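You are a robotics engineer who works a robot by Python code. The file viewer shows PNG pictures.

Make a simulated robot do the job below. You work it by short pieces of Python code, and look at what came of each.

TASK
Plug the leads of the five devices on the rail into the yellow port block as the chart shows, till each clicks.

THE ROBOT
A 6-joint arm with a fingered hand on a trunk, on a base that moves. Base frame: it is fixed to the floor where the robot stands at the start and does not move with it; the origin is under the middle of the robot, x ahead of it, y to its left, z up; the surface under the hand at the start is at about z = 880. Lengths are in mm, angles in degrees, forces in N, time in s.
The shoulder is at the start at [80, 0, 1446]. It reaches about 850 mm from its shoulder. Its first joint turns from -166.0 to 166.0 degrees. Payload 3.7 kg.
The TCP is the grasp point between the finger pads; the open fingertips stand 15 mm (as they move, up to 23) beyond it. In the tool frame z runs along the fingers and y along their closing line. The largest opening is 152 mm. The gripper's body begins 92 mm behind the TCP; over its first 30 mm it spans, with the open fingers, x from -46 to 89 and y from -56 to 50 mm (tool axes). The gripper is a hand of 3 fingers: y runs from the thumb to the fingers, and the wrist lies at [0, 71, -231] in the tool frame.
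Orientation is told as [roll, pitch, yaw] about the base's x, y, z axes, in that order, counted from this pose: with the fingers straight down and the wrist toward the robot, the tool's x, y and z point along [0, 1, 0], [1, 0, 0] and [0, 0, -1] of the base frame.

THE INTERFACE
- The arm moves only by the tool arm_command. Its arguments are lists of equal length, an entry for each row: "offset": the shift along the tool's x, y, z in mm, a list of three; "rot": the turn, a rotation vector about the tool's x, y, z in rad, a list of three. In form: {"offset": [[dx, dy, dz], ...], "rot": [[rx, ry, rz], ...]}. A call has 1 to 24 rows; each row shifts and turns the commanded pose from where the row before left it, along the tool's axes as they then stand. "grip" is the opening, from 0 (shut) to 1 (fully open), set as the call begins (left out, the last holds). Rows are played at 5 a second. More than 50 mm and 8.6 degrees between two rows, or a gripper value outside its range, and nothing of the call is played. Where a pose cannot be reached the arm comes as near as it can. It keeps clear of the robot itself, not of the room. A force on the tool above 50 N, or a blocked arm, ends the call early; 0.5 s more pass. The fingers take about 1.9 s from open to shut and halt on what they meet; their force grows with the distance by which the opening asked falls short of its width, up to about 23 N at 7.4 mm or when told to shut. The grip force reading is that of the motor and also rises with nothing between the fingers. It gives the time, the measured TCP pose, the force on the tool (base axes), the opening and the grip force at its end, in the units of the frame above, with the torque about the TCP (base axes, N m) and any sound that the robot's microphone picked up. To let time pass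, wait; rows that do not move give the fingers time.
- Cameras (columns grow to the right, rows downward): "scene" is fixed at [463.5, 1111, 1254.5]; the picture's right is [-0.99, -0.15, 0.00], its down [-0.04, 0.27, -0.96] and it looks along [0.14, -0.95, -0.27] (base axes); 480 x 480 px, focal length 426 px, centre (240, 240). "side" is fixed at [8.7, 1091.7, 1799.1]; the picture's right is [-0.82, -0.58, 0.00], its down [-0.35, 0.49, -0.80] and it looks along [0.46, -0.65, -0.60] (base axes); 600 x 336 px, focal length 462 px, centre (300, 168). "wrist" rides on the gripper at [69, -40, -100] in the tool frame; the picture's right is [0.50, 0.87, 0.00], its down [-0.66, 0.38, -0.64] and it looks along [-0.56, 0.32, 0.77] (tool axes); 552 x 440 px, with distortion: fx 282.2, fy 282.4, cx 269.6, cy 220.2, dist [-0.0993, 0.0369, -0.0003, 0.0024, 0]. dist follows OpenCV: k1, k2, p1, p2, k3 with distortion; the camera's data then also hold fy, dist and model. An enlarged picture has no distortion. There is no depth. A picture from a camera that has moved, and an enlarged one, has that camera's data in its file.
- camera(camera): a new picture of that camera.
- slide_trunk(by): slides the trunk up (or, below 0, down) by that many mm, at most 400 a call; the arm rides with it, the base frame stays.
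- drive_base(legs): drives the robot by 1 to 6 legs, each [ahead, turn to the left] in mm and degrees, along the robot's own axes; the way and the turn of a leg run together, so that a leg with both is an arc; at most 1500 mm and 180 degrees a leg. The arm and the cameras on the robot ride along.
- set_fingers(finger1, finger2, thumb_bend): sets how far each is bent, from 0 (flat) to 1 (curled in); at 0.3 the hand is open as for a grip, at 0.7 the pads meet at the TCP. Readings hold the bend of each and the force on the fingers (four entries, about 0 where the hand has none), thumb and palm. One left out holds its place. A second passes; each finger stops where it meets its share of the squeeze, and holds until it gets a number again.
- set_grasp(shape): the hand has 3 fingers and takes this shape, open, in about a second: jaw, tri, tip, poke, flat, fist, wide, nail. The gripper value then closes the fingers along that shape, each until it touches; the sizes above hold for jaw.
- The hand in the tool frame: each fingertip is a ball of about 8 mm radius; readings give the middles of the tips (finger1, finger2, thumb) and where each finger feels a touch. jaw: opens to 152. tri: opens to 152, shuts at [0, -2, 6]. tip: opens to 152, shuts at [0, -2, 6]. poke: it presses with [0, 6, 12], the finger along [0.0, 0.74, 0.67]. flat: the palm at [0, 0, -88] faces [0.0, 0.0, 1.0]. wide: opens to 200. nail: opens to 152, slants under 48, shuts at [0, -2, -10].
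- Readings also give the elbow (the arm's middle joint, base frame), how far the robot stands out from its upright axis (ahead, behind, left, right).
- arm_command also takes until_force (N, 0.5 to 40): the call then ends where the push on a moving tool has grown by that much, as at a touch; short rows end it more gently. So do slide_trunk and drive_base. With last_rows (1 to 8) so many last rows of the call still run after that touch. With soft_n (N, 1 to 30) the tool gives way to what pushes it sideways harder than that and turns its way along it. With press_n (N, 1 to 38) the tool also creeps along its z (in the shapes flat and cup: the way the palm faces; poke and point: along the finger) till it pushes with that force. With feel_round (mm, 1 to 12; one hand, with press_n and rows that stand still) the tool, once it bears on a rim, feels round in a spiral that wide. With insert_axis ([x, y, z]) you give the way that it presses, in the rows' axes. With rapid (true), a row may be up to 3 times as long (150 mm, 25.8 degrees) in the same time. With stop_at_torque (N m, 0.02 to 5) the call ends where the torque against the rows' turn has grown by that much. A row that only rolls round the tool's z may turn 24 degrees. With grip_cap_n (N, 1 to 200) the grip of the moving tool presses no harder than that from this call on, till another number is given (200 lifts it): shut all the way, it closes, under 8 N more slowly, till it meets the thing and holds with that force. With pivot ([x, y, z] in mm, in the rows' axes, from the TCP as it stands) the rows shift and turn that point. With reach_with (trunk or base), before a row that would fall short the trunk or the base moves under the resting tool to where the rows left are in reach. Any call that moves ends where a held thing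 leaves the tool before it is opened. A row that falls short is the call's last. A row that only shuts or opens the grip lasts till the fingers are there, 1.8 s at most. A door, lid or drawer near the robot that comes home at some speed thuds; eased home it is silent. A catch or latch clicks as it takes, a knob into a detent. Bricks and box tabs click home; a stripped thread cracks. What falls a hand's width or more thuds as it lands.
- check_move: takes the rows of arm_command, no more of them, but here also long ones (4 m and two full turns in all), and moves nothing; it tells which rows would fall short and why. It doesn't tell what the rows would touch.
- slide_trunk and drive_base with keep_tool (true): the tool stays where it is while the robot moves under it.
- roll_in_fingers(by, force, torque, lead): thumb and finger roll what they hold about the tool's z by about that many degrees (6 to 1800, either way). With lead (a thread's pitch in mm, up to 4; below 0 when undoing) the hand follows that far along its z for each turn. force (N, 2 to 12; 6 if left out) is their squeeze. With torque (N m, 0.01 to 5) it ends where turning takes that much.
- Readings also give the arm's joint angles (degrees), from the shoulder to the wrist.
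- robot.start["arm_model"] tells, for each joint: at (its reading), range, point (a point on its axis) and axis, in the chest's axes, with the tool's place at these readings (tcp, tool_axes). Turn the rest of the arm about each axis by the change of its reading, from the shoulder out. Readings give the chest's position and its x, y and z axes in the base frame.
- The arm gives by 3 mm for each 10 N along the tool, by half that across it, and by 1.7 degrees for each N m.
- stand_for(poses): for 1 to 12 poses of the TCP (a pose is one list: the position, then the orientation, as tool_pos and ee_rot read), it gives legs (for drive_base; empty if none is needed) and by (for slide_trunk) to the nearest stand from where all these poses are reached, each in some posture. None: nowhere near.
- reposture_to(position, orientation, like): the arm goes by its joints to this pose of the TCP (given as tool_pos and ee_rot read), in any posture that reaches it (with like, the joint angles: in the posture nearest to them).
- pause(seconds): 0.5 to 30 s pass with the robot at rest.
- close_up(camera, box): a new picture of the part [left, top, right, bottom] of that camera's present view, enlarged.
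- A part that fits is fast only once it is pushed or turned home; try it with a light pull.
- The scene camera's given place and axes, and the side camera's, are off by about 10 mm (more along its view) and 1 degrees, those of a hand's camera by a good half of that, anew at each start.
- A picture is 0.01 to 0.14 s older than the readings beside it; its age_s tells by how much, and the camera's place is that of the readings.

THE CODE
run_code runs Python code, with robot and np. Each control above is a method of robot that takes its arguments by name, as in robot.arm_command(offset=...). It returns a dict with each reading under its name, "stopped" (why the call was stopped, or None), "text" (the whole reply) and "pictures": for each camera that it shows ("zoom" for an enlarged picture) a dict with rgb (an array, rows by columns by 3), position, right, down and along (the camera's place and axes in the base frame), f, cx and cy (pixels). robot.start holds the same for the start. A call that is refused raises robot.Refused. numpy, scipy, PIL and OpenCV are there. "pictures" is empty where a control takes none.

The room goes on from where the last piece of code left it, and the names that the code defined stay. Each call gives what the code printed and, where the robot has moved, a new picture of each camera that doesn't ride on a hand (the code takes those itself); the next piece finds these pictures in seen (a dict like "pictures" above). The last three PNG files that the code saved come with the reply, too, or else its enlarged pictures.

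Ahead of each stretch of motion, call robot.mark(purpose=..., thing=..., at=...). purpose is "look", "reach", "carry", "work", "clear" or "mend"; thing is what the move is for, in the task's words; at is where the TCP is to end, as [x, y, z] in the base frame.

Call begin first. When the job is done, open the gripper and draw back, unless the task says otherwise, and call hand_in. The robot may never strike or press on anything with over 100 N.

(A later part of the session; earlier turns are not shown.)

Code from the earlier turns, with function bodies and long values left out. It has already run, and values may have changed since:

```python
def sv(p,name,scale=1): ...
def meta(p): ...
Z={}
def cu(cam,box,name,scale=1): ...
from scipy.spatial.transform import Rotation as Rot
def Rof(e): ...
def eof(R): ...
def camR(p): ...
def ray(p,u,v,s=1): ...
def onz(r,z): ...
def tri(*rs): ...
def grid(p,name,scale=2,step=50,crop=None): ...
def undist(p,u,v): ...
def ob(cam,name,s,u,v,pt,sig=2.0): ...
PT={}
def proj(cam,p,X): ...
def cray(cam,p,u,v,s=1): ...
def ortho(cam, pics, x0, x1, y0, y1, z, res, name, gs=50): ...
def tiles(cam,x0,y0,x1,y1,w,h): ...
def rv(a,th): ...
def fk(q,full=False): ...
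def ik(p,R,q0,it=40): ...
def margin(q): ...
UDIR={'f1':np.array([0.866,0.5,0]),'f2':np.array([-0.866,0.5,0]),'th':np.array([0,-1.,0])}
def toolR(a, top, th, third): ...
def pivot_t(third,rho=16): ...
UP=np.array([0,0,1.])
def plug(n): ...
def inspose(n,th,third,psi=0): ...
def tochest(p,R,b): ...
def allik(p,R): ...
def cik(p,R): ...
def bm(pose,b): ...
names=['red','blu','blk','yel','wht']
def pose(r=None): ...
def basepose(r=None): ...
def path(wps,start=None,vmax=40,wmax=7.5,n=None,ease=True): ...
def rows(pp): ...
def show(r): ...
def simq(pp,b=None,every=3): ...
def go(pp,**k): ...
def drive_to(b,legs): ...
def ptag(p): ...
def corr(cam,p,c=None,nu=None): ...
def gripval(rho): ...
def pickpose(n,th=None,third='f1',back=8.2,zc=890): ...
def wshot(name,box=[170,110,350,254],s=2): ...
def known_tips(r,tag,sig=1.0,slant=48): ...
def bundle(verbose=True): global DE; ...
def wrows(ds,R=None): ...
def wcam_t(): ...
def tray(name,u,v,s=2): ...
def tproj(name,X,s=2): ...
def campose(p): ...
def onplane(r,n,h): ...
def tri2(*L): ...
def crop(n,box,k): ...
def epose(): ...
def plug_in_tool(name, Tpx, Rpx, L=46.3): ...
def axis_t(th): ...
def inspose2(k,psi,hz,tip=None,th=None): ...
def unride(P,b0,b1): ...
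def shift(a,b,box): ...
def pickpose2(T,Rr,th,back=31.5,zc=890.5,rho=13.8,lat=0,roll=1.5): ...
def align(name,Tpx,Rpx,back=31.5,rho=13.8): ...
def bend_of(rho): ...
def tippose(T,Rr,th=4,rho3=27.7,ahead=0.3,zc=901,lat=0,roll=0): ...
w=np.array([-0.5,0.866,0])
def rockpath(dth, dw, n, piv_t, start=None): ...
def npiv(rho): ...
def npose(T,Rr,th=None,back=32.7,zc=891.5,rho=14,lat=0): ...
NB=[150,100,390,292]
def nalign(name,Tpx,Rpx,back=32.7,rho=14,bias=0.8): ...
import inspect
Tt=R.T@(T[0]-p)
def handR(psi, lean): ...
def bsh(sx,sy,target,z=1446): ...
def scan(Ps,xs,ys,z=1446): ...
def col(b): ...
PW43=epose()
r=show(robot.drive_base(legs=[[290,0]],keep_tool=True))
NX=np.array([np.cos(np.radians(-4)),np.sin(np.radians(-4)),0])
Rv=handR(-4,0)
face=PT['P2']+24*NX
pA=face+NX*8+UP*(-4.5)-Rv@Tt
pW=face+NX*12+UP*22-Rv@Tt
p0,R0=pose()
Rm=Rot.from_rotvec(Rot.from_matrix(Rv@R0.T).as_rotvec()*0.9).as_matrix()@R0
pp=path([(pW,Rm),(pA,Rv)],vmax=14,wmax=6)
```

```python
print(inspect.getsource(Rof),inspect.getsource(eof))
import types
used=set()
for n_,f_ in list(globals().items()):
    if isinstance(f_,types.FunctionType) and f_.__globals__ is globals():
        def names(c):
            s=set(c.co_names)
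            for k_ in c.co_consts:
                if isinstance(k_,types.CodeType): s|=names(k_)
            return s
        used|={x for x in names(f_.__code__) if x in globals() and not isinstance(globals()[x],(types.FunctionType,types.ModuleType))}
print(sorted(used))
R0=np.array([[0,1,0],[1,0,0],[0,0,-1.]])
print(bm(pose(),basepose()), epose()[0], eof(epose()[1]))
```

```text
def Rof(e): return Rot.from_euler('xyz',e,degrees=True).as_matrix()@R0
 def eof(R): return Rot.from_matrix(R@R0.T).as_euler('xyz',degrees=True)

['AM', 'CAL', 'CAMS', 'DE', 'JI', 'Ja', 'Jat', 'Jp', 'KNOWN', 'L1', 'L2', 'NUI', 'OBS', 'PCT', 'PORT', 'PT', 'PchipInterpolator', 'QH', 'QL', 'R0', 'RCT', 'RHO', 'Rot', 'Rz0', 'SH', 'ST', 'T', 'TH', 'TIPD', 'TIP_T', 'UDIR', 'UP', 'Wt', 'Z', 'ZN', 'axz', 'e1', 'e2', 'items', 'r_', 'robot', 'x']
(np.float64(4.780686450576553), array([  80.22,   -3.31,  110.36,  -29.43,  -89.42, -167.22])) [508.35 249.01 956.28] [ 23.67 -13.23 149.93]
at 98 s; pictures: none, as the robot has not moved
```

```python
Rv=handR(-4,0)
pA=face+NX*8+UP*(-4.5)-Rv@Tt
pW=face+NX*12+UP*22-Rv@Tt
pc_,Rc_=pose()
Rm=Rot.from_rotvec(Rot.from_matrix(Rv@Rc_.T).as_rotvec()*0.9).as_matrix()@Rc_
pp=path([(pW,Rm),(pA,Rv)],vmax=12,wmax=6)
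mg=simq(pp); print(len(pp),pA,mg,eof(Rv))
assert mg>3 and len(pp)<20
robot.mark(purpose='carry',thing="beacon's plug",at=pA.round(0).tolist())
r=go(pp)
wshot('w45z',NB)
cu('scene',[255,250,305,300],'s45',2.2)
cu('side',[300,180,360,214],'d45',2)
```

```text
0 [508.8 248.2 955.7] 5 [  80   -3  110  -29  -89 -167]
    3 [522.45 252.54 954.68] 18 [  82   -4  112  -30  -88 -154]
    6 [533.43 256.71 950.08] 29 [  83   -6  114  -32  -86 -139]
    9 [536.26 258.34 941.28] 31 [  84   -8  114  -33  -84 -128]
    12 [532.37 258.56 916.6 ] 36 [  84  -10  110  -34  -79 -122]
13 [532.37 258.56 916.6 ] 4.780686450576553 [  0.   0. 116.]
t 100.9 pos [530.5, 258.7, 917.1] rot [-0.1, 0.2, 116.1] F [-0.9, 0.5, -0.2] T [-0.02, 0.02, 0.0] stopped: None
  open 2.6 bend [0.74, 0.73, 0.59] ff [7.7, 13.6, 0.1, 0.0, 10.5, 0.0] tips [[5.4, 3.4, -6.2], [-11.7, 7.8, -10.7], [-0.7, -14.6, -8.3]] q [84.3, -10.1, 0.0, 110.4, -33.7, -78.3, -121.7] base [247.1, 270.7, 78.3] 1476.8
  >> touch: [[0.7, -1.1, -0.2], [-10.7, 1.0, -2.9], [-4.9, -9.1, -2.2]]
  >> joints allow a turn about the tool's z of: [50.0, -40.0]
at 102 s; pictures: scene, side, w45z.png, s45.png, d45.png
```

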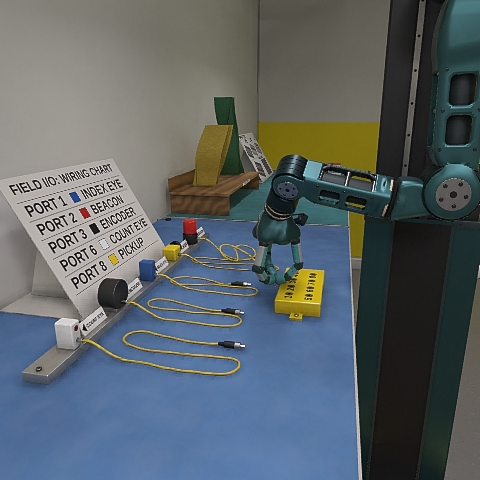

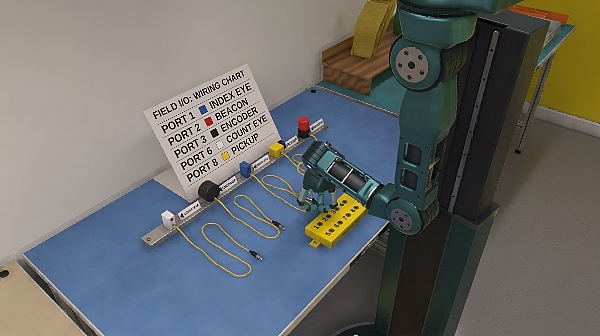

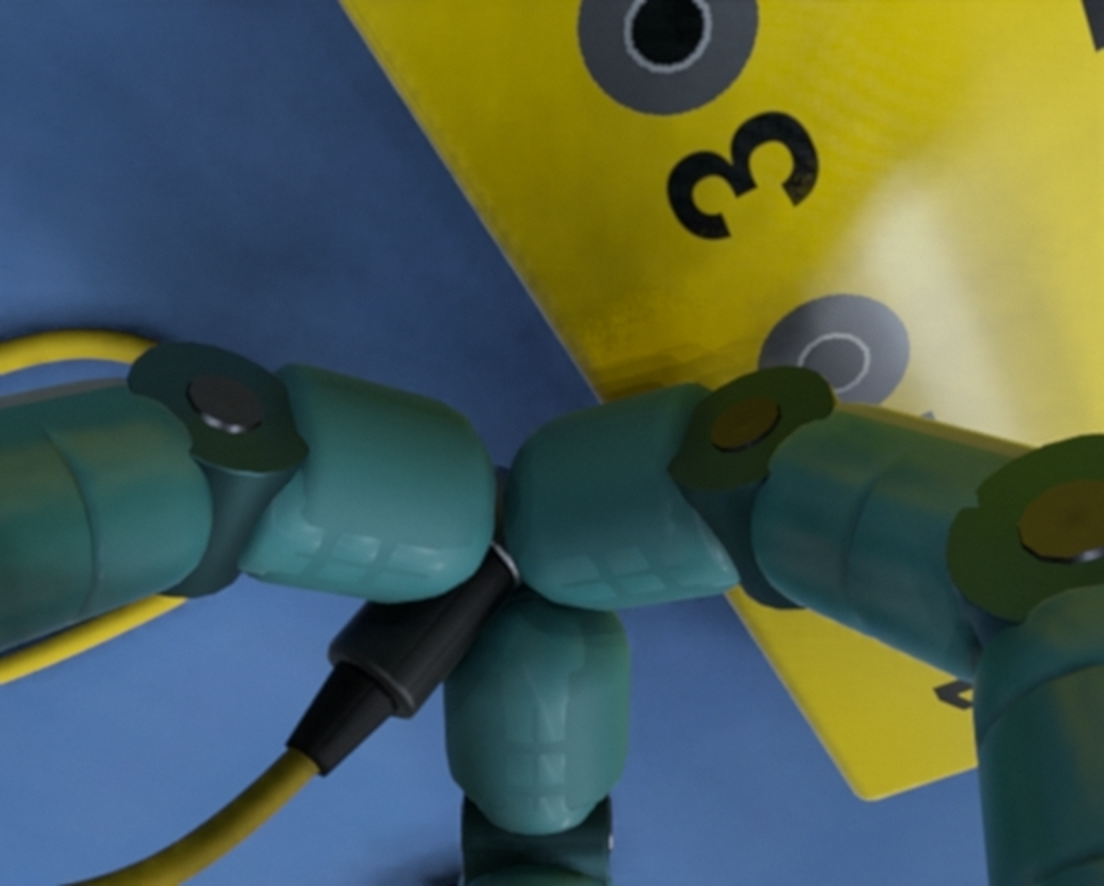

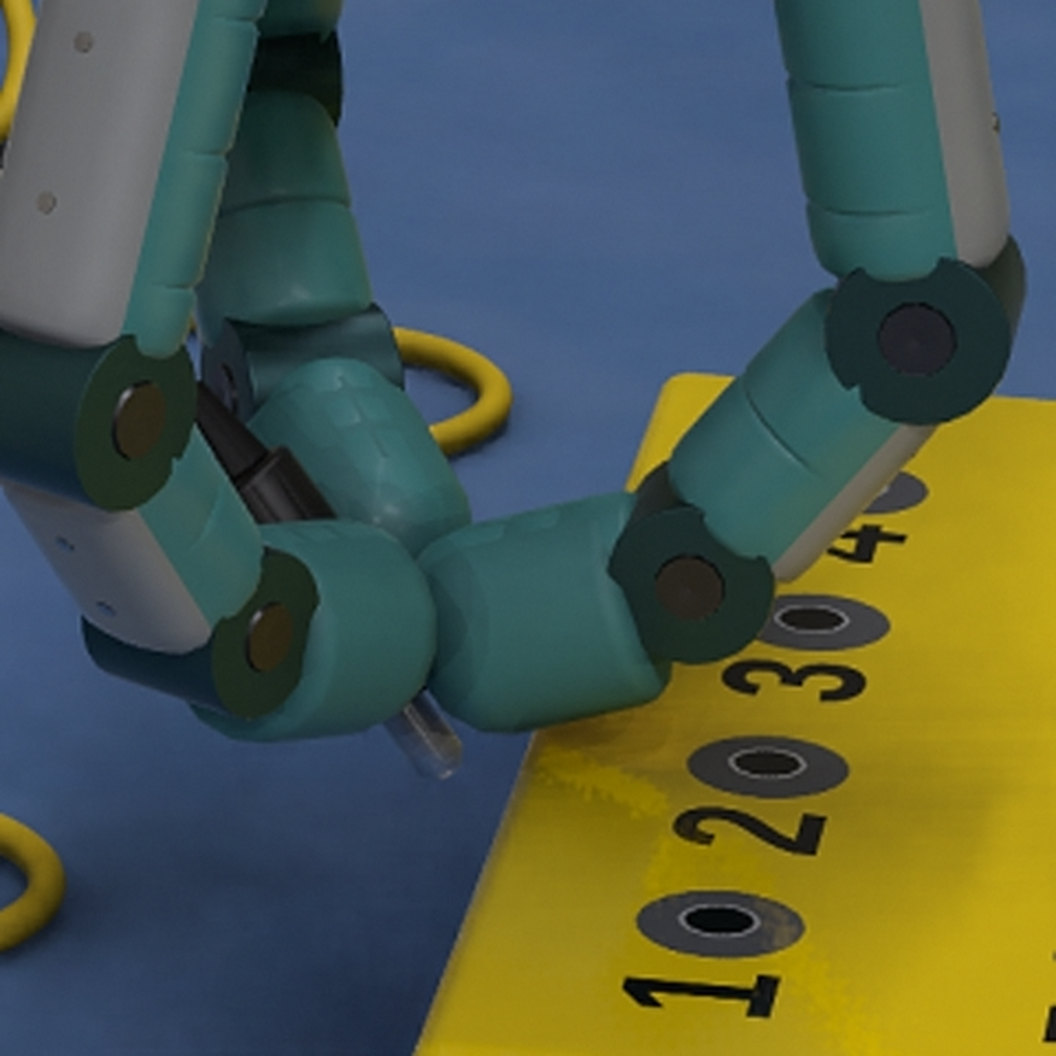

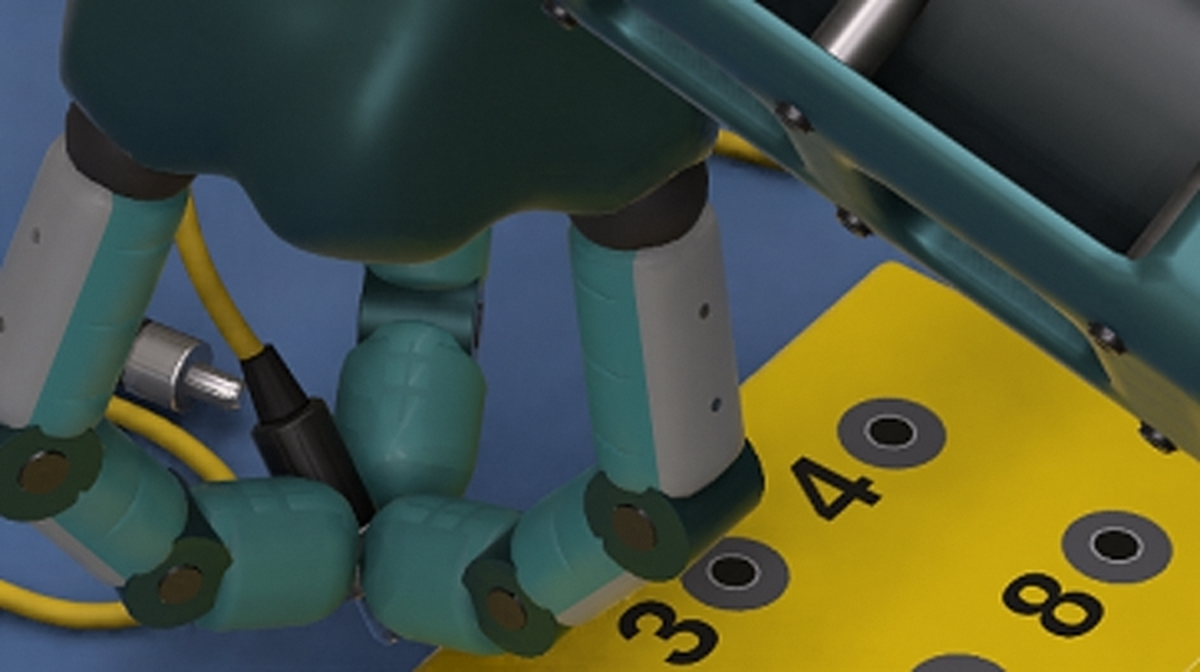

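```python
EY=np.array([0,1.,0])
print(onplane(cray('scene',Z['s45'],447,768,2.2),EY,260.5), onz(cray('scene',Z['s45'],768,765,2.2),910.45),onz(cray('scene',Z['s45'],528,745,2.2),910.45))
robot.mark(purpose='work',thing="beacon's plug",at=[515,260,915])
ds=[-NX*1-UP*1.5,-NX*2.5-UP*1]+[-NX*3]*4+[-NX*1.5,[0,0,0]]
r=show(robot.arm_command(**wrows(ds),until_force=10))
wshot('w46z',NB)
cu('scene',[255,250,305,300],'s46',2.2)
cu('side',[300,180,360,214],'d46',2)
```

```text
[528.34 260.5  907.16] [496.22 263.   910.45] [520.22 261.27 910.45]
t 103.6 pos [518.3, 259.4, 915.5] rot [-0.1, 0.2, 116.1] F [0.9, -0.3, 0.0] T [-0.01, -0.02, 0.01] stopped: stopped in row 7: the held thing left the tool; the commanded pose is now the measured one
  open 0.0 bend [0.75, 0.74, 0.89] ff [0.0, 0.0, 0.0, 0.0, 0.1, 0.1] tips [[5.6, 3.3, -6.9], [-8.9, 5.1, -9.3], [0.6, -7.8, -10.3]] q [84.2, -12.4, 0.0, 111.8, -33.9, -77.7, -121.1] base [247.1, 270.7, 78.3] 1476.8
  >> joints allow a turn about the tool's z of: [60.0, -40.0]
  >> stopped in row 7: the held thing left the tool; the commanded pose is now the measured one
at 104 s; pictures: scene, side, w46z.png, s46.png, d46.png
```

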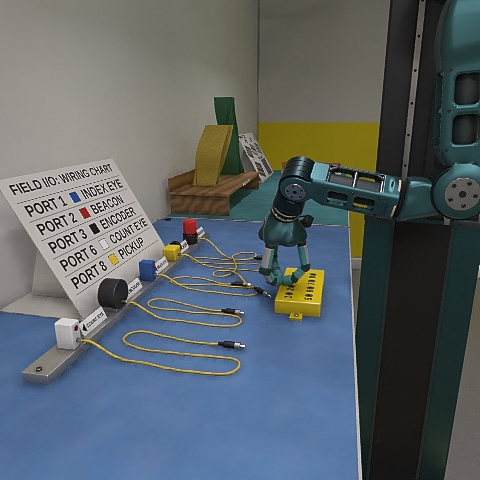

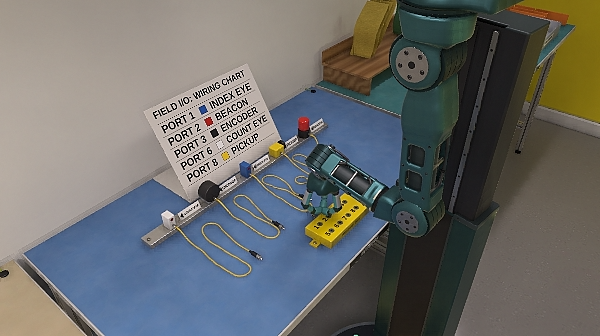

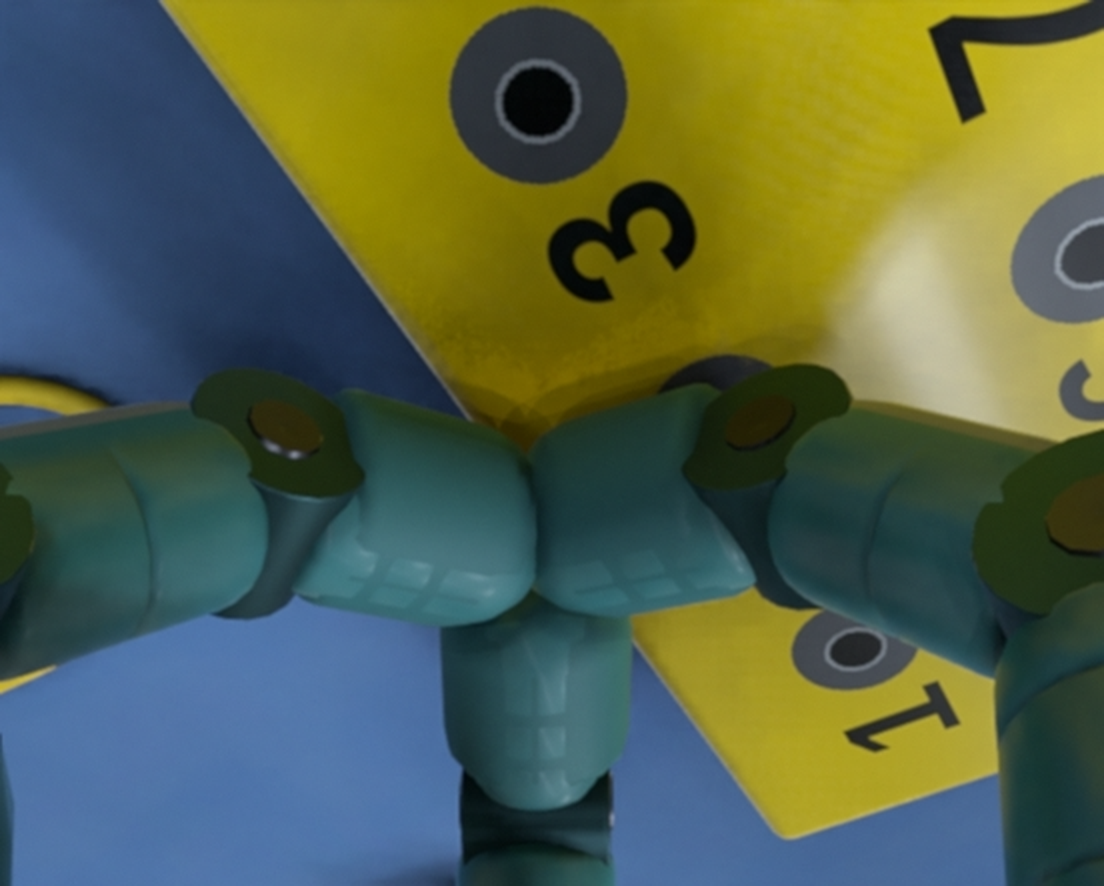

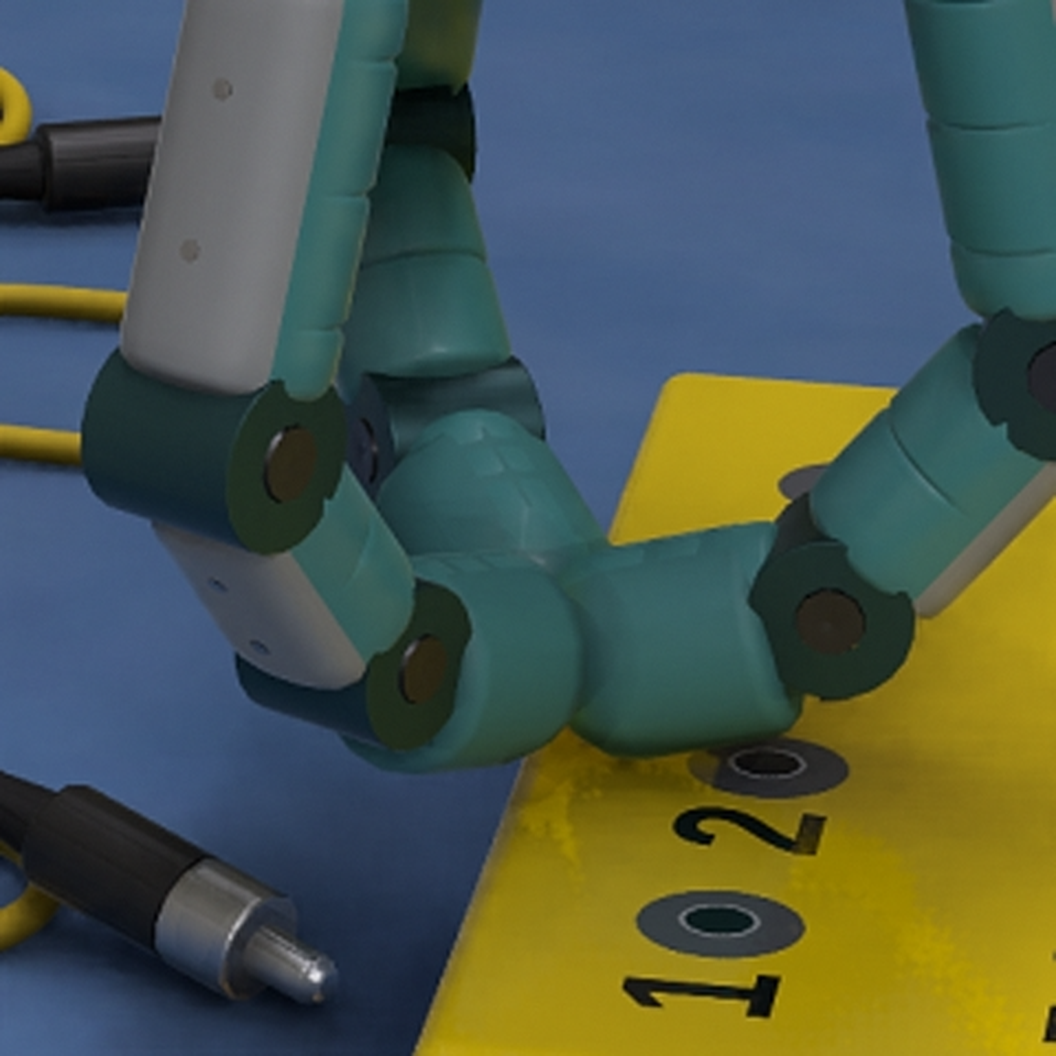

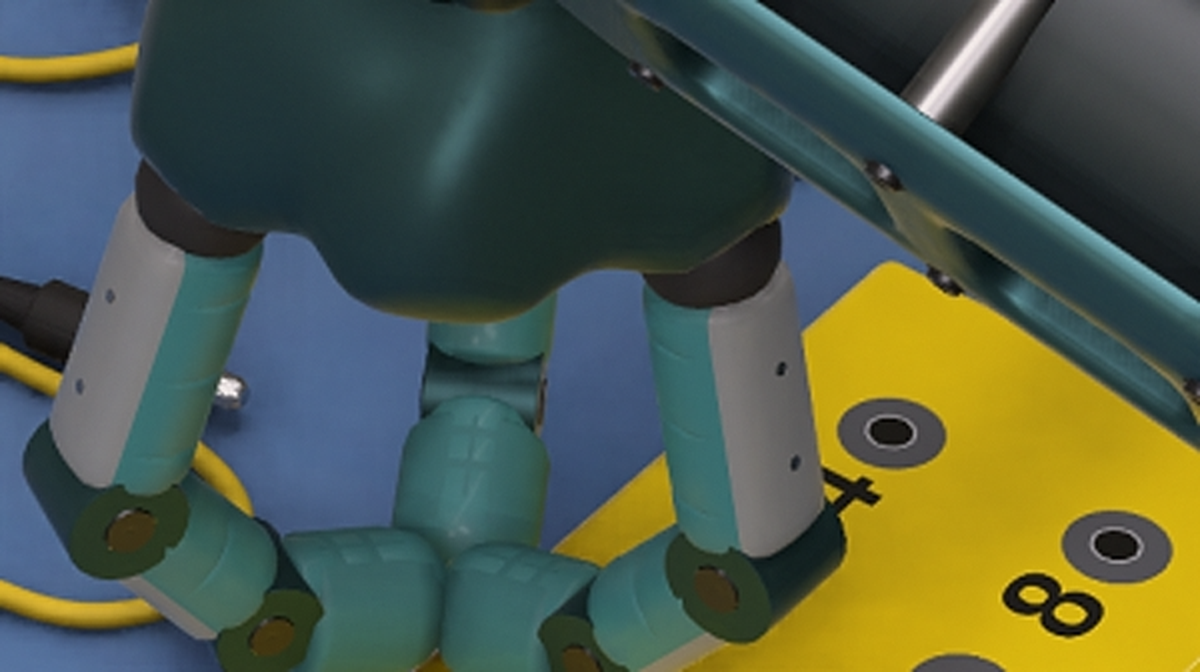

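```python
cu('scene',[205,240,295,330],'s47',2.2)
cu('side',[260,160,350,210],'d47',2)
pw=robot.camera(camera='wrist')['pictures']['wrist']; sv(pw,'w47.png',2); Z['w47']=pw
```

```text
at 104 s; pictures: s47.png, d47.png, w47.png
```

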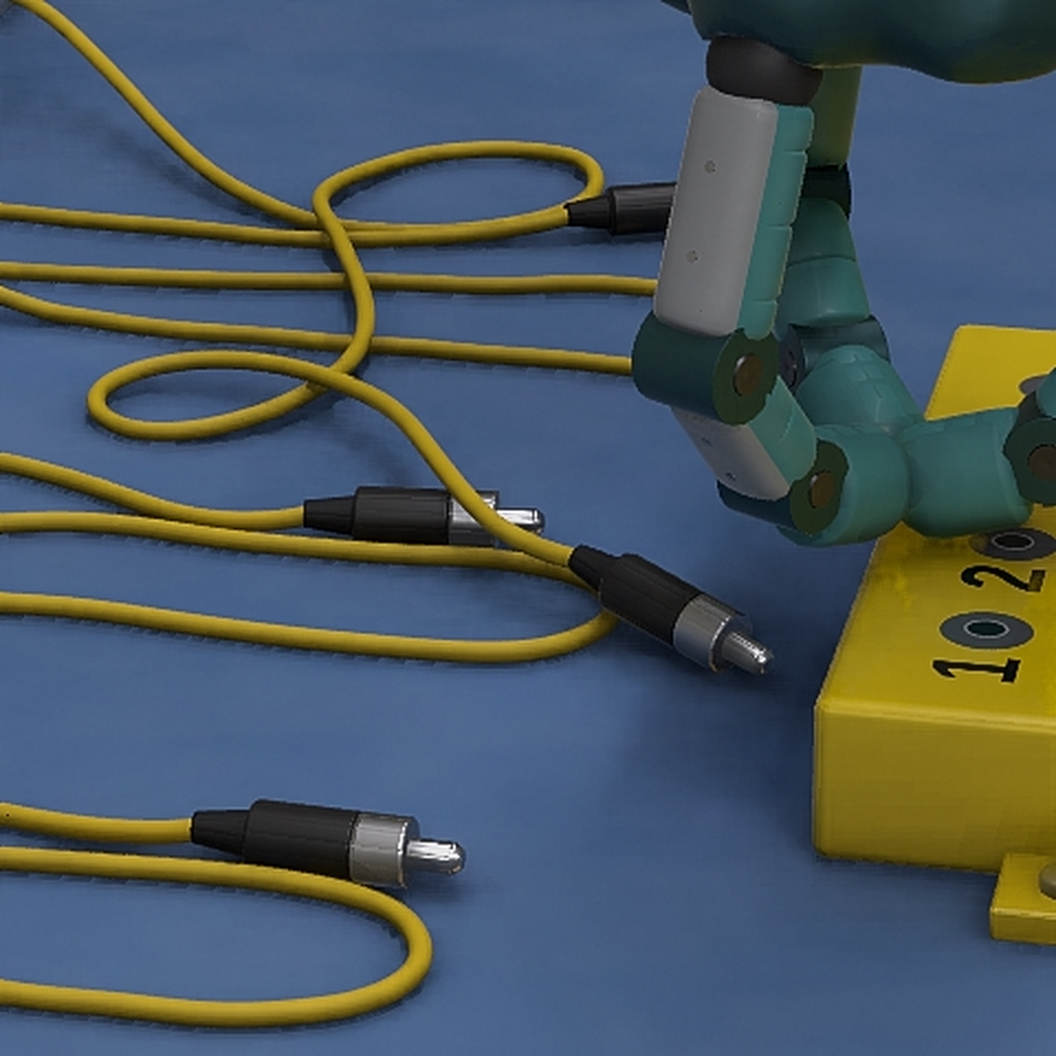

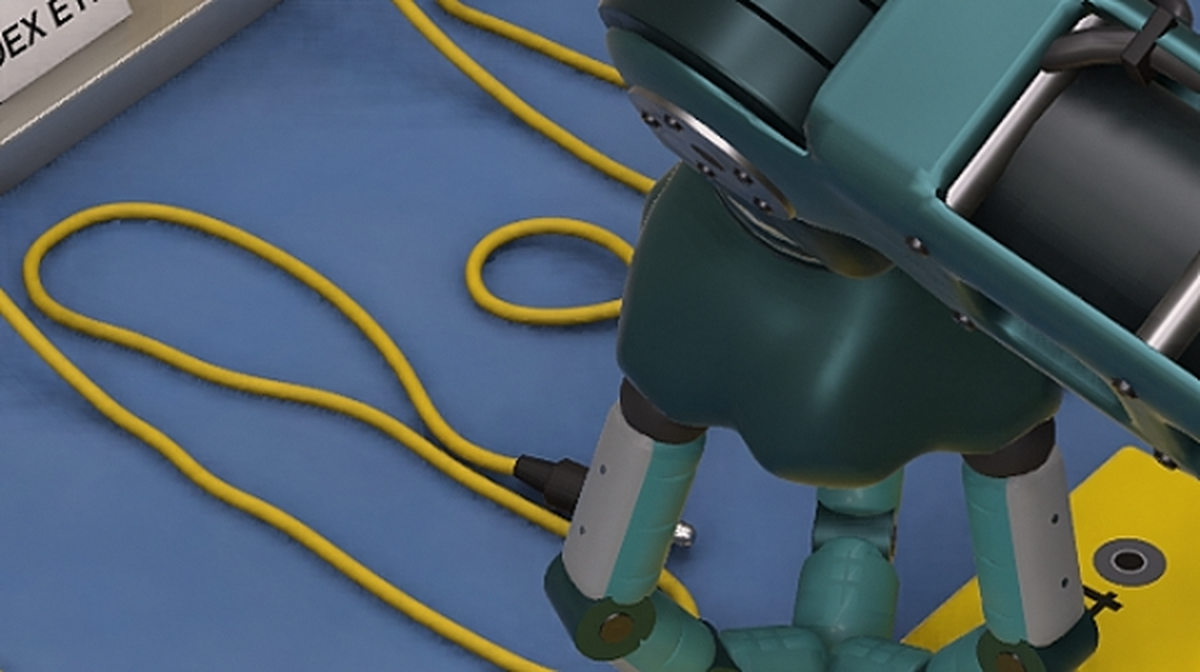

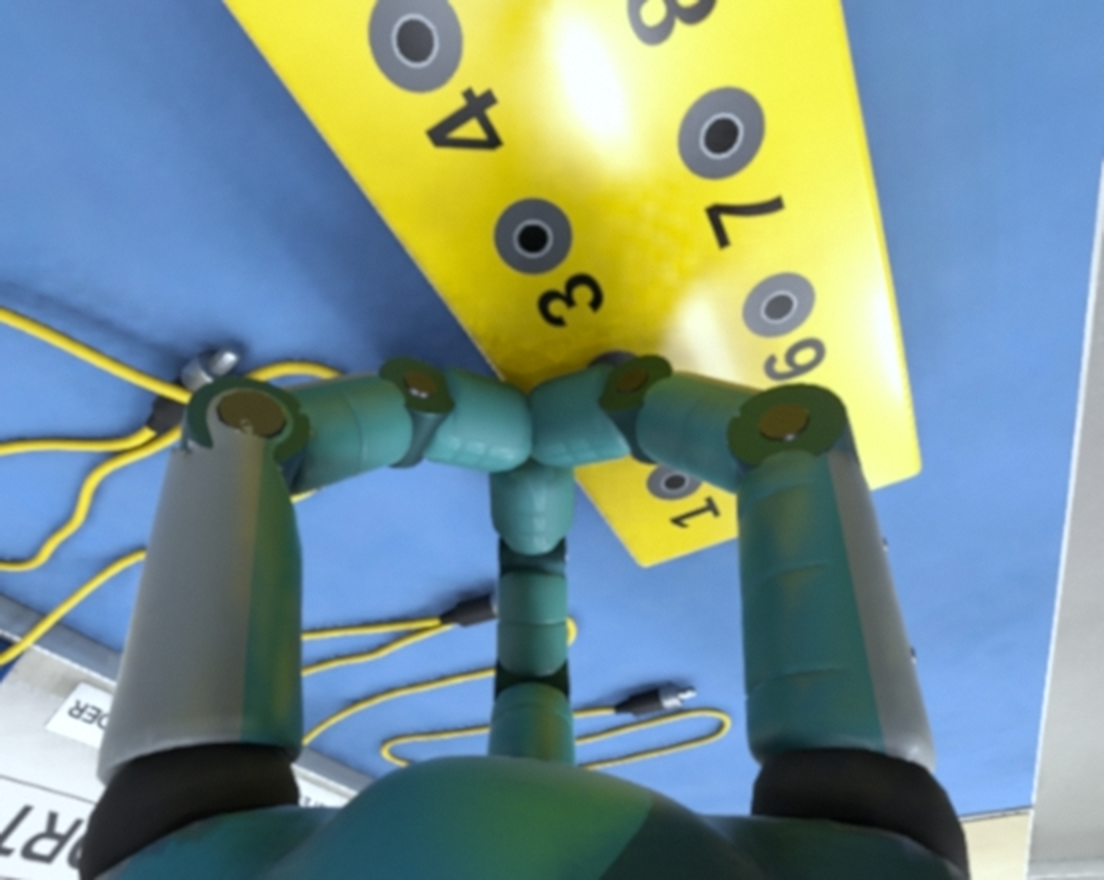

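```python
cu('scene',[245,275,280,310],'s48',2.2)
cu('side',[295,190,335,212],'d48',2)
for z_ in (884,886,888,890,892,894):
    print(z_,onz(cray('scene',Z['s47'],766,662,2.2),z_).round(1),onz(cray('scene',Z['s47'],575,556,2.2),z_).round(1))
```

```text
884 [540.4 262.3 884. ] [581.1 217.9 884. ]
886 [540.  266.8 886. ] [580.5 222.6 886. ]
888 [539.6 271.3 888. ] [579.9 227.4 888. ]
890 [539.2 275.8 890. ] [579.3 232.1 890. ]
892 [538.8 280.4 892. ] [578.7 236.9 892. ]
894 [538.5 284.9 894. ] [578.1 241.7 894. ]
at 104 s; pictures: s48.png, d48.png
```

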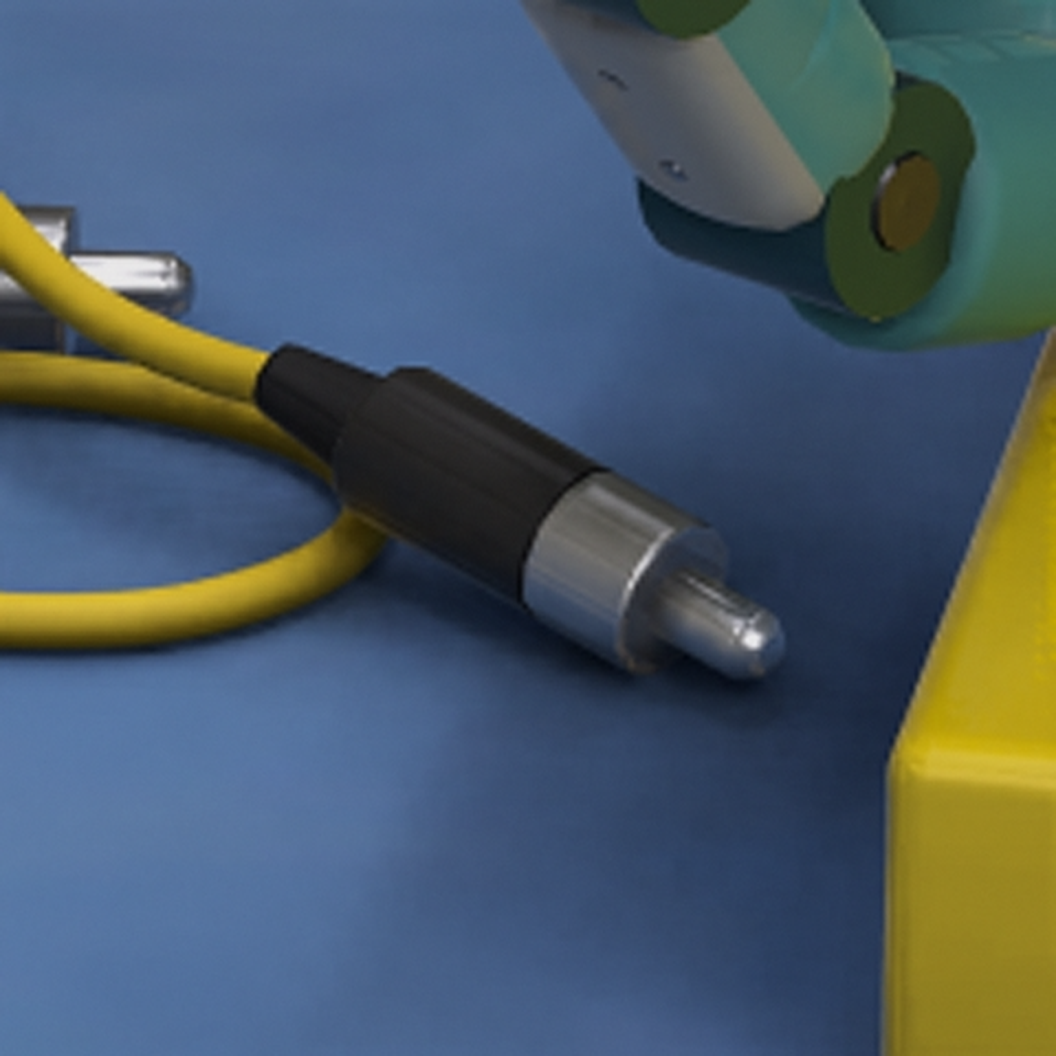

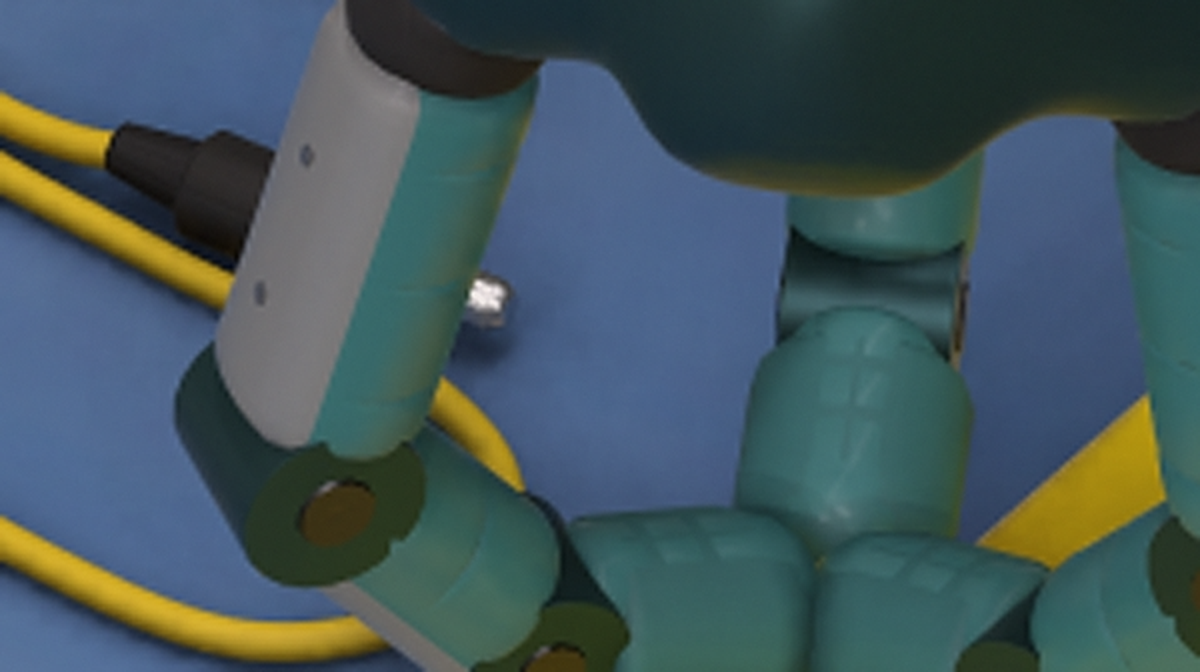

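```python
PH=(np.array([652.9,-15.6,909.6]),Rof([23.6,-13.3,99.85]))
UU=UDIR['f1']/np.linalg.norm(UDIR['f1'])
def uwz(x): return np.array([x@UU,x@w,x[2]])
def inhand(P,tipv,rearw,wn):
    T_=tri2(*tipv)[0]; Tt_=P[1].T@(T_-P[0]); o,d=tray(wn,*rearw)
    # rear on the wrist ray, 47 from the tip
    b_=(o-Tt_)@d; c_=(o-Tt_)@(o-Tt_)-47**2; s_=-b_-np.sqrt(max(b_*b_-c_,0)); Rt_=o+s_*d
    # rear on ray, in the plane w = 0.5
    Rt2=onplane((o,d),w,0.5)
    for R_ in (Rt2,):
        a_=(Tt_-R_); L_=np.linalg.norm(a_); a_/=L_
        print(wn,'tip',uwz(Tt_).round(1),'rear',uwz(R_).round(1),'len %.1f'%L_,'theta %.0f'%np.degrees(np.arctan2(a_[2],a_@UU)),'tip past ball line %.1f'%((Tt_-(-6.8*UU-8.5*UP))@a_),'ball above axis %.1f'%(((-6.8*UU-8.5*UP)-Tt_)@np.cross(w,a_)))
inhand(PH,[('scene','s35b',824,528,2.2),('side','d35b',936,515,2)],(358,668),'w35z')
inhand(PH,[('scene','s37b',825,562,2.2),('side','d37b',933,540,2)],(359,670),'w37z')
inhand(PH,[('scene','s38b',815,632,2.2),('side','d38b',926,585,2)],(381,681),'w38z')
inhand(PH,[('scene','s39b',820,597,2.2),('side','d39b',930,563,2)],(375,680),'w39z')
inhand(PH,[('scene','s41b',803,645,2.2),('side','d41b',916,592,2)],(386,690),'w41z')
inhand((PH[0]+14.8*UP,PH[1]),[('scene','s42b',703,610,2.2),('side','d42b',857,522,2)],(307,758),'w42z')
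```

```text
w35z tip [20.5 -1.3  7.1] rear [-24.2   0.5 -10.5] len 48.0 theta 21 tip past ball line 31.1 ball above axis 4.5
w37z tip [19.2 -0.8 10.4] rear [-24.    0.5 -10.9] len 48.1 theta 26 tip past ball line 31.7 ball above axis 5.4
w38z tip [14.4 -1.3 16.9] rear [-20.7   0.5 -14.1] len 46.9 theta 42 tip past ball line 32.7 ball above axis 5.0
w39z tip [16.8 -1.1 13.7] rear [-21.5   0.5 -13.6] len 47.0 theta 35 tip past ball line 32.1 ball above axis 4.4
w41z tip [12.8 -0.5 17.7] rear [-19.8   0.5 -15.8] len 46.8 theta 46 tip past ball line 32.5 ball above axis 4.2
w42z tip [ 4.   0.8 10.3] rear [-29.2   0.5 -21.1] len 45.7 theta 43 tip past ball line 20.8 ball above axis 6.2
at 104 s; pictures: none, as the robot has not moved
```

```python
Tr=np.array([540.2,264.5,885]); Rr_=np.array([578.4,240,893.3])
PG=npose(Tr,Rr_,th=28,back=33.0,zc=895.7)
print(PG[0],eof(PG[1]),bm(PG,basepose()))
pc_,Rc_=pose()
Rm=Rot.from_rotvec(Rot.from_matrix(PG[1]@Rc_.T).as_rotvec()*0.45).as_matrix()@Rc_
pp=path([(np.array([538,256,930.]),Rm),(PG[0]+16*UP,PG[1])],vmax=12,wmax=6)
mg=simq(pp); print(len(pp),mg)
assert mg>3 and len(pp)<20
robot.mark(purpose='mend',thing="beacon's plug",at=PG[0].round(0).tolist())
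r=go(pp,grip=gripval(18.6))
wshot('w49z',NB)
cu('scene',[230,250,290,310],'s49',2.2)
cu('side',[285,175,345,209],'d49',2)
```

```text
[558.74 252.61 889.98] [ 24.72 -13.58  84.34] (np.float64(13.57842541088938), array([  90.51,   19.24,   66.13,  -30.34, -101.42, -110.  ]))
    0 [518.3 259.4 915.5] 35 [  85  -12  112  -34  -78 -122]
    3 [530.09 257.35 927.55] 24 [  85   -4  108  -34  -91 -122]
    6 [544.73 254.88 927.66] 13 [  88    7   94  -33 -102 -120]
    9 [557.09 252.87 909.88] 10 [  90   17   74  -31 -105 -113]
    10 [558.74 252.61 905.98] 10 [  91   19   71  -31 -105 -112]
11 10.065327101335868
t 106.1 pos [557.3, 253.5, 905.2] rot [24.6, -13.6, 84.4] F [0.1, 0.2, -0.4] T [-0.01, 0.01, 0.04] stopped: None
  open 21.0 bend [0.7, 0.71, 0.56] ff [0.0, 0.1, 0.1, 0.0, 0.1, 0.0] tips [[17.0, 9.8, -10.1], [-15.7, 8.9, -10.2], [-0.3, -18.1, -10.5]] q [90.3, 18.4, 0.0, 70.5, -30.6, -104.6, -111.8] base [247.1, 270.7, 78.3] 1476.8
  >> joints allow a turn about the tool's z of: [20.0, -60.0]
at 106 s; pictures: scene, side, w49z.png, s49.png, d49.png
```

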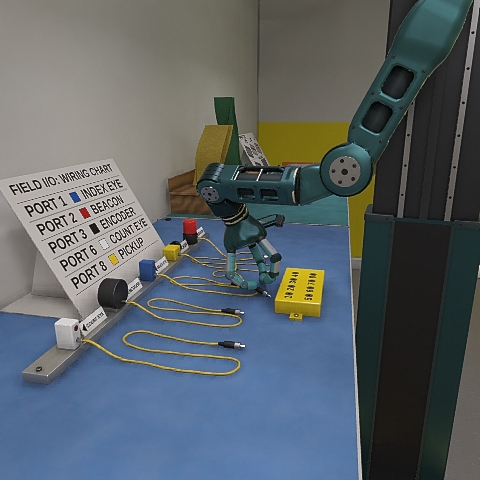

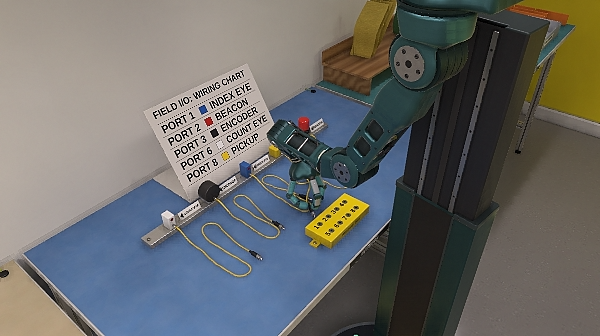

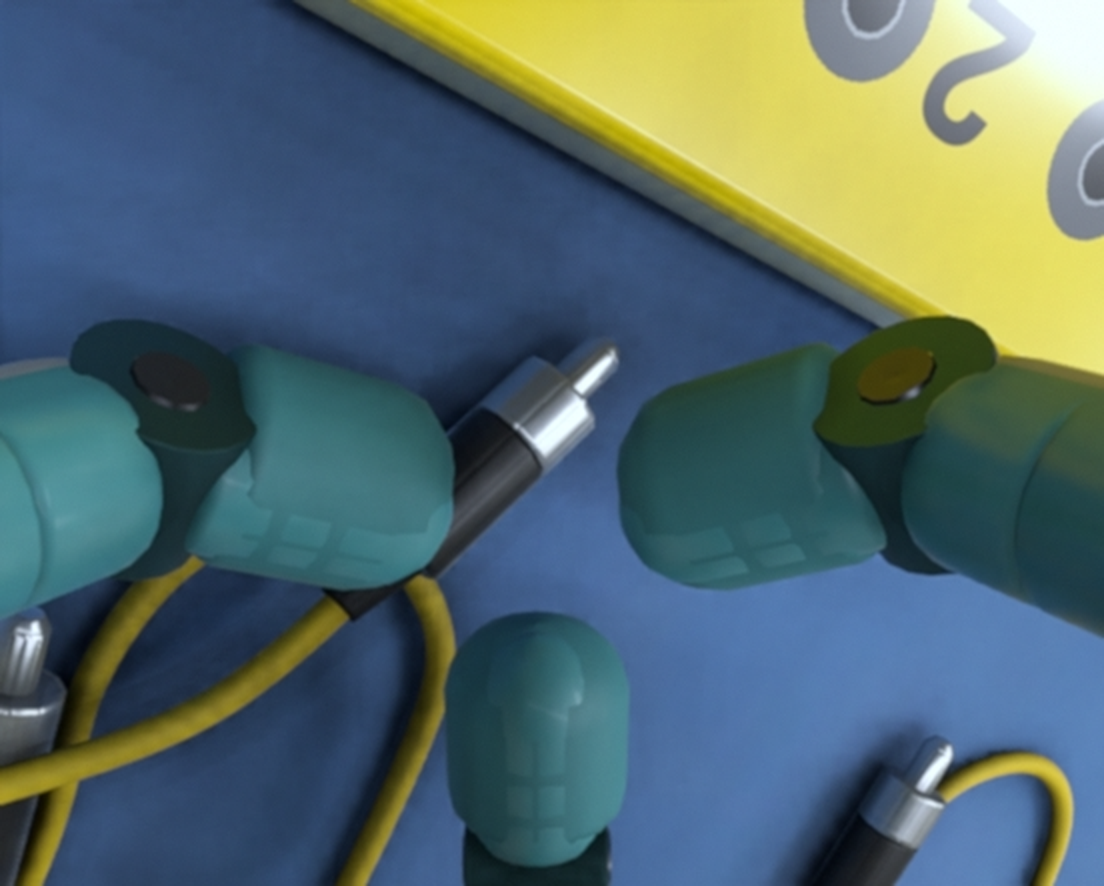

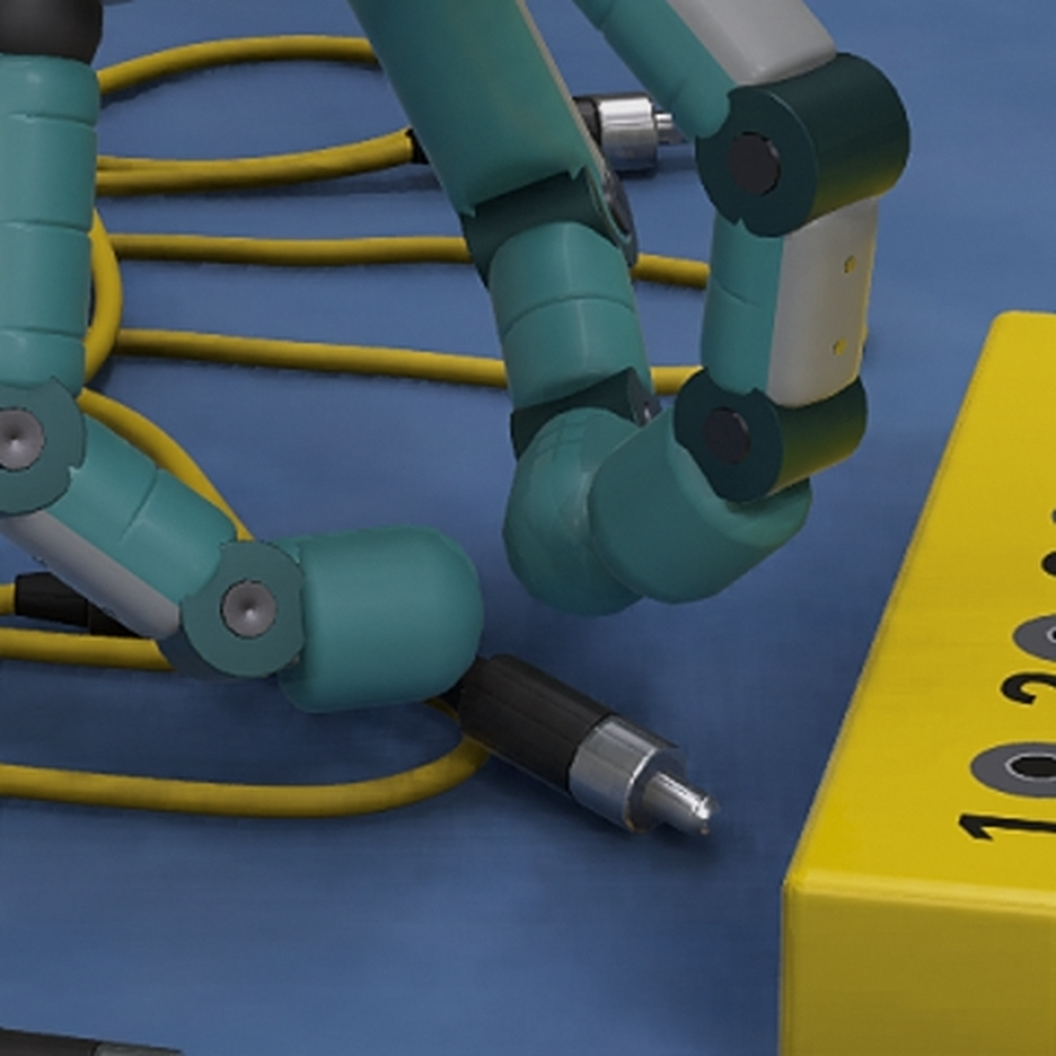

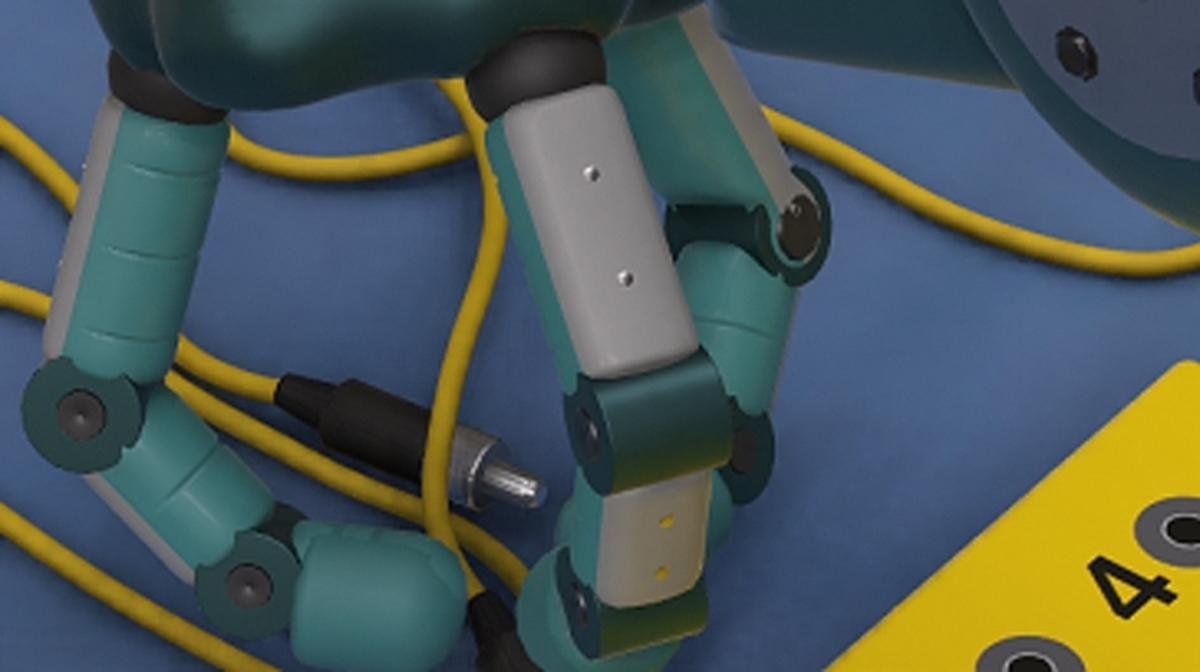

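```python
PE=epose()
def wray(name,u_,v_,P=None,s=2):
    P=P or PE; o,d=tray(name,u_,v_,s); return P[0]+P[1]@o,P[1]@d
T_=tri(wray('w49z',612,350),cray('scene',Z['s47'],766,662,2.2)); R_=tri(wray('w49z',340,605),cray('scene',Z['s47'],575,556,2.2))
print(T_,R_,np.linalg.norm(T_[0]-R_[0]))
print('blue lead',[onz(wray('w49z',*x),883.2).round(1)[:2] for x in [(60,800),(100,680),(195,565),(420,585),(440,640),(435,720),(350,880)]])
PG=npose(T_[0],R_[0],th=28,back=33.0,zc=895.7,lat=0.8)
print(PG[0],eof(PG[1]),PE[0])
def fingerpts(P,rho,zt=-10.2):
    for k in ['f1','f2','th']:
        u=UDIR[k]/np.linalg.norm(UDIR[k]); s=np.radians(79); t=u*rho+UP*zt
        e=-u*np.sin(s)+UP*np.cos(s); n=u*np.cos(s)+UP*np.sin(s); l=np.cross(e,n)
        print(k,(P[0]+P[1]@t).round(1),[(P[0]+P[1]@(t+7*e+7.6*n+sg*5.6*l)).round(1) for sg in(1,-1)], 'DIP',(P[0]+P[1]@(t-20*e)).round(1))
fingerpts(PG,18.6); fingerpts(PG,13.5,-8.5)
```

```text
(array([540.07, 265.95, 885.62]), [np.float64(0.01504225304318934), np.float64(0.015042253043212342)]) (array([577.97, 240.55, 893.41]), [np.float64(0.34170609742579466), np.float64(0.3417060974254079)]) 46.28058572170275
blue lead [array([613.6, 219.8]), array([596.9, 219.8]), array([580.3, 226. ]), array([576.6, 254.4]), array([583.5, 260.1]), array([595.1, 264. ]), array([621.4, 261.1])]
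[558.82 254.35 889.98] [ 24.72 -13.58  83.18] [557.78 254.09 906.42]
f1 [549.2 260.8 907.7] [array([552.8, 265.1, 897.4]), array([546.6, 255.8, 897.4])] DIP [536.2 269.5 920.3]
f2 [578.6 260.5 894.6] [array([572.5, 255.5, 885.8]), array([568.6, 264.9, 890.4])] DIP [596.7 268.8 893.4]
th [560.6 233.7 894.6] [array([552.7, 241.3, 890.4]), array([563. , 241.2, 885.8])] DIP [559.9 213.8 893.4]
f1 [552.2 258.8 903.8] [array([555.9, 263. , 893.5]), array([549.7, 253.7, 893.5])] DIP [539.3 267.4 916.4]
f2 [573.6 258.5 894.3] [array([567.6, 253.5, 885.5]), array([563.6, 263. , 890.1])] DIP [591.7 266.8 893.1]
th [560.6 239.1 894.3] [array([552.7, 246.7, 890.1]), array([562.9, 246.6, 885.5])] DIP [559.8 219.1 893.1]
at 106 s; pictures: none, as the robot has not moved
```

```python
tg=(PG[0]+1.0*UP,PG[1])
# command from the commanded pose of the last call
Pcmd=pp[-1]
pp=path([tg],start=Pcmd,n=5)
r=go(pp+[pp[-1]])
wshot('w50z',NB)
cu('scene',[235,265,285,315],'s50',2.2)
cu('side',[290,185,340,213],'d50',2)
```

```text
t 107.4 pos [557.1, 255.6, 890.7] rot [24.8, -13.7, 83.4] F [-0.1, -0.3, 0.0] T [-0.03, -0.02, -0.02] stopped: None
  open 21.0 bend [0.7, 0.71, 0.56] ff [0.1, 0.0, 0.0, 0.1, 0.0, 0.1] tips [[17.0, 9.8, -10.1], [-15.7, 8.9, -10.2], [-0.3, -18.1, -10.5]] q [90.3, 19.1, 0.0, 66.3, -29.9, -102.0, -109.1] base [247.1, 270.7, 78.3] 1476.8
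  >> joints allow a turn about the tool's z of: [50.0, -60.0]
at 107 s; pictures: scene, side, w50z.png, s50.png, d50.png
```

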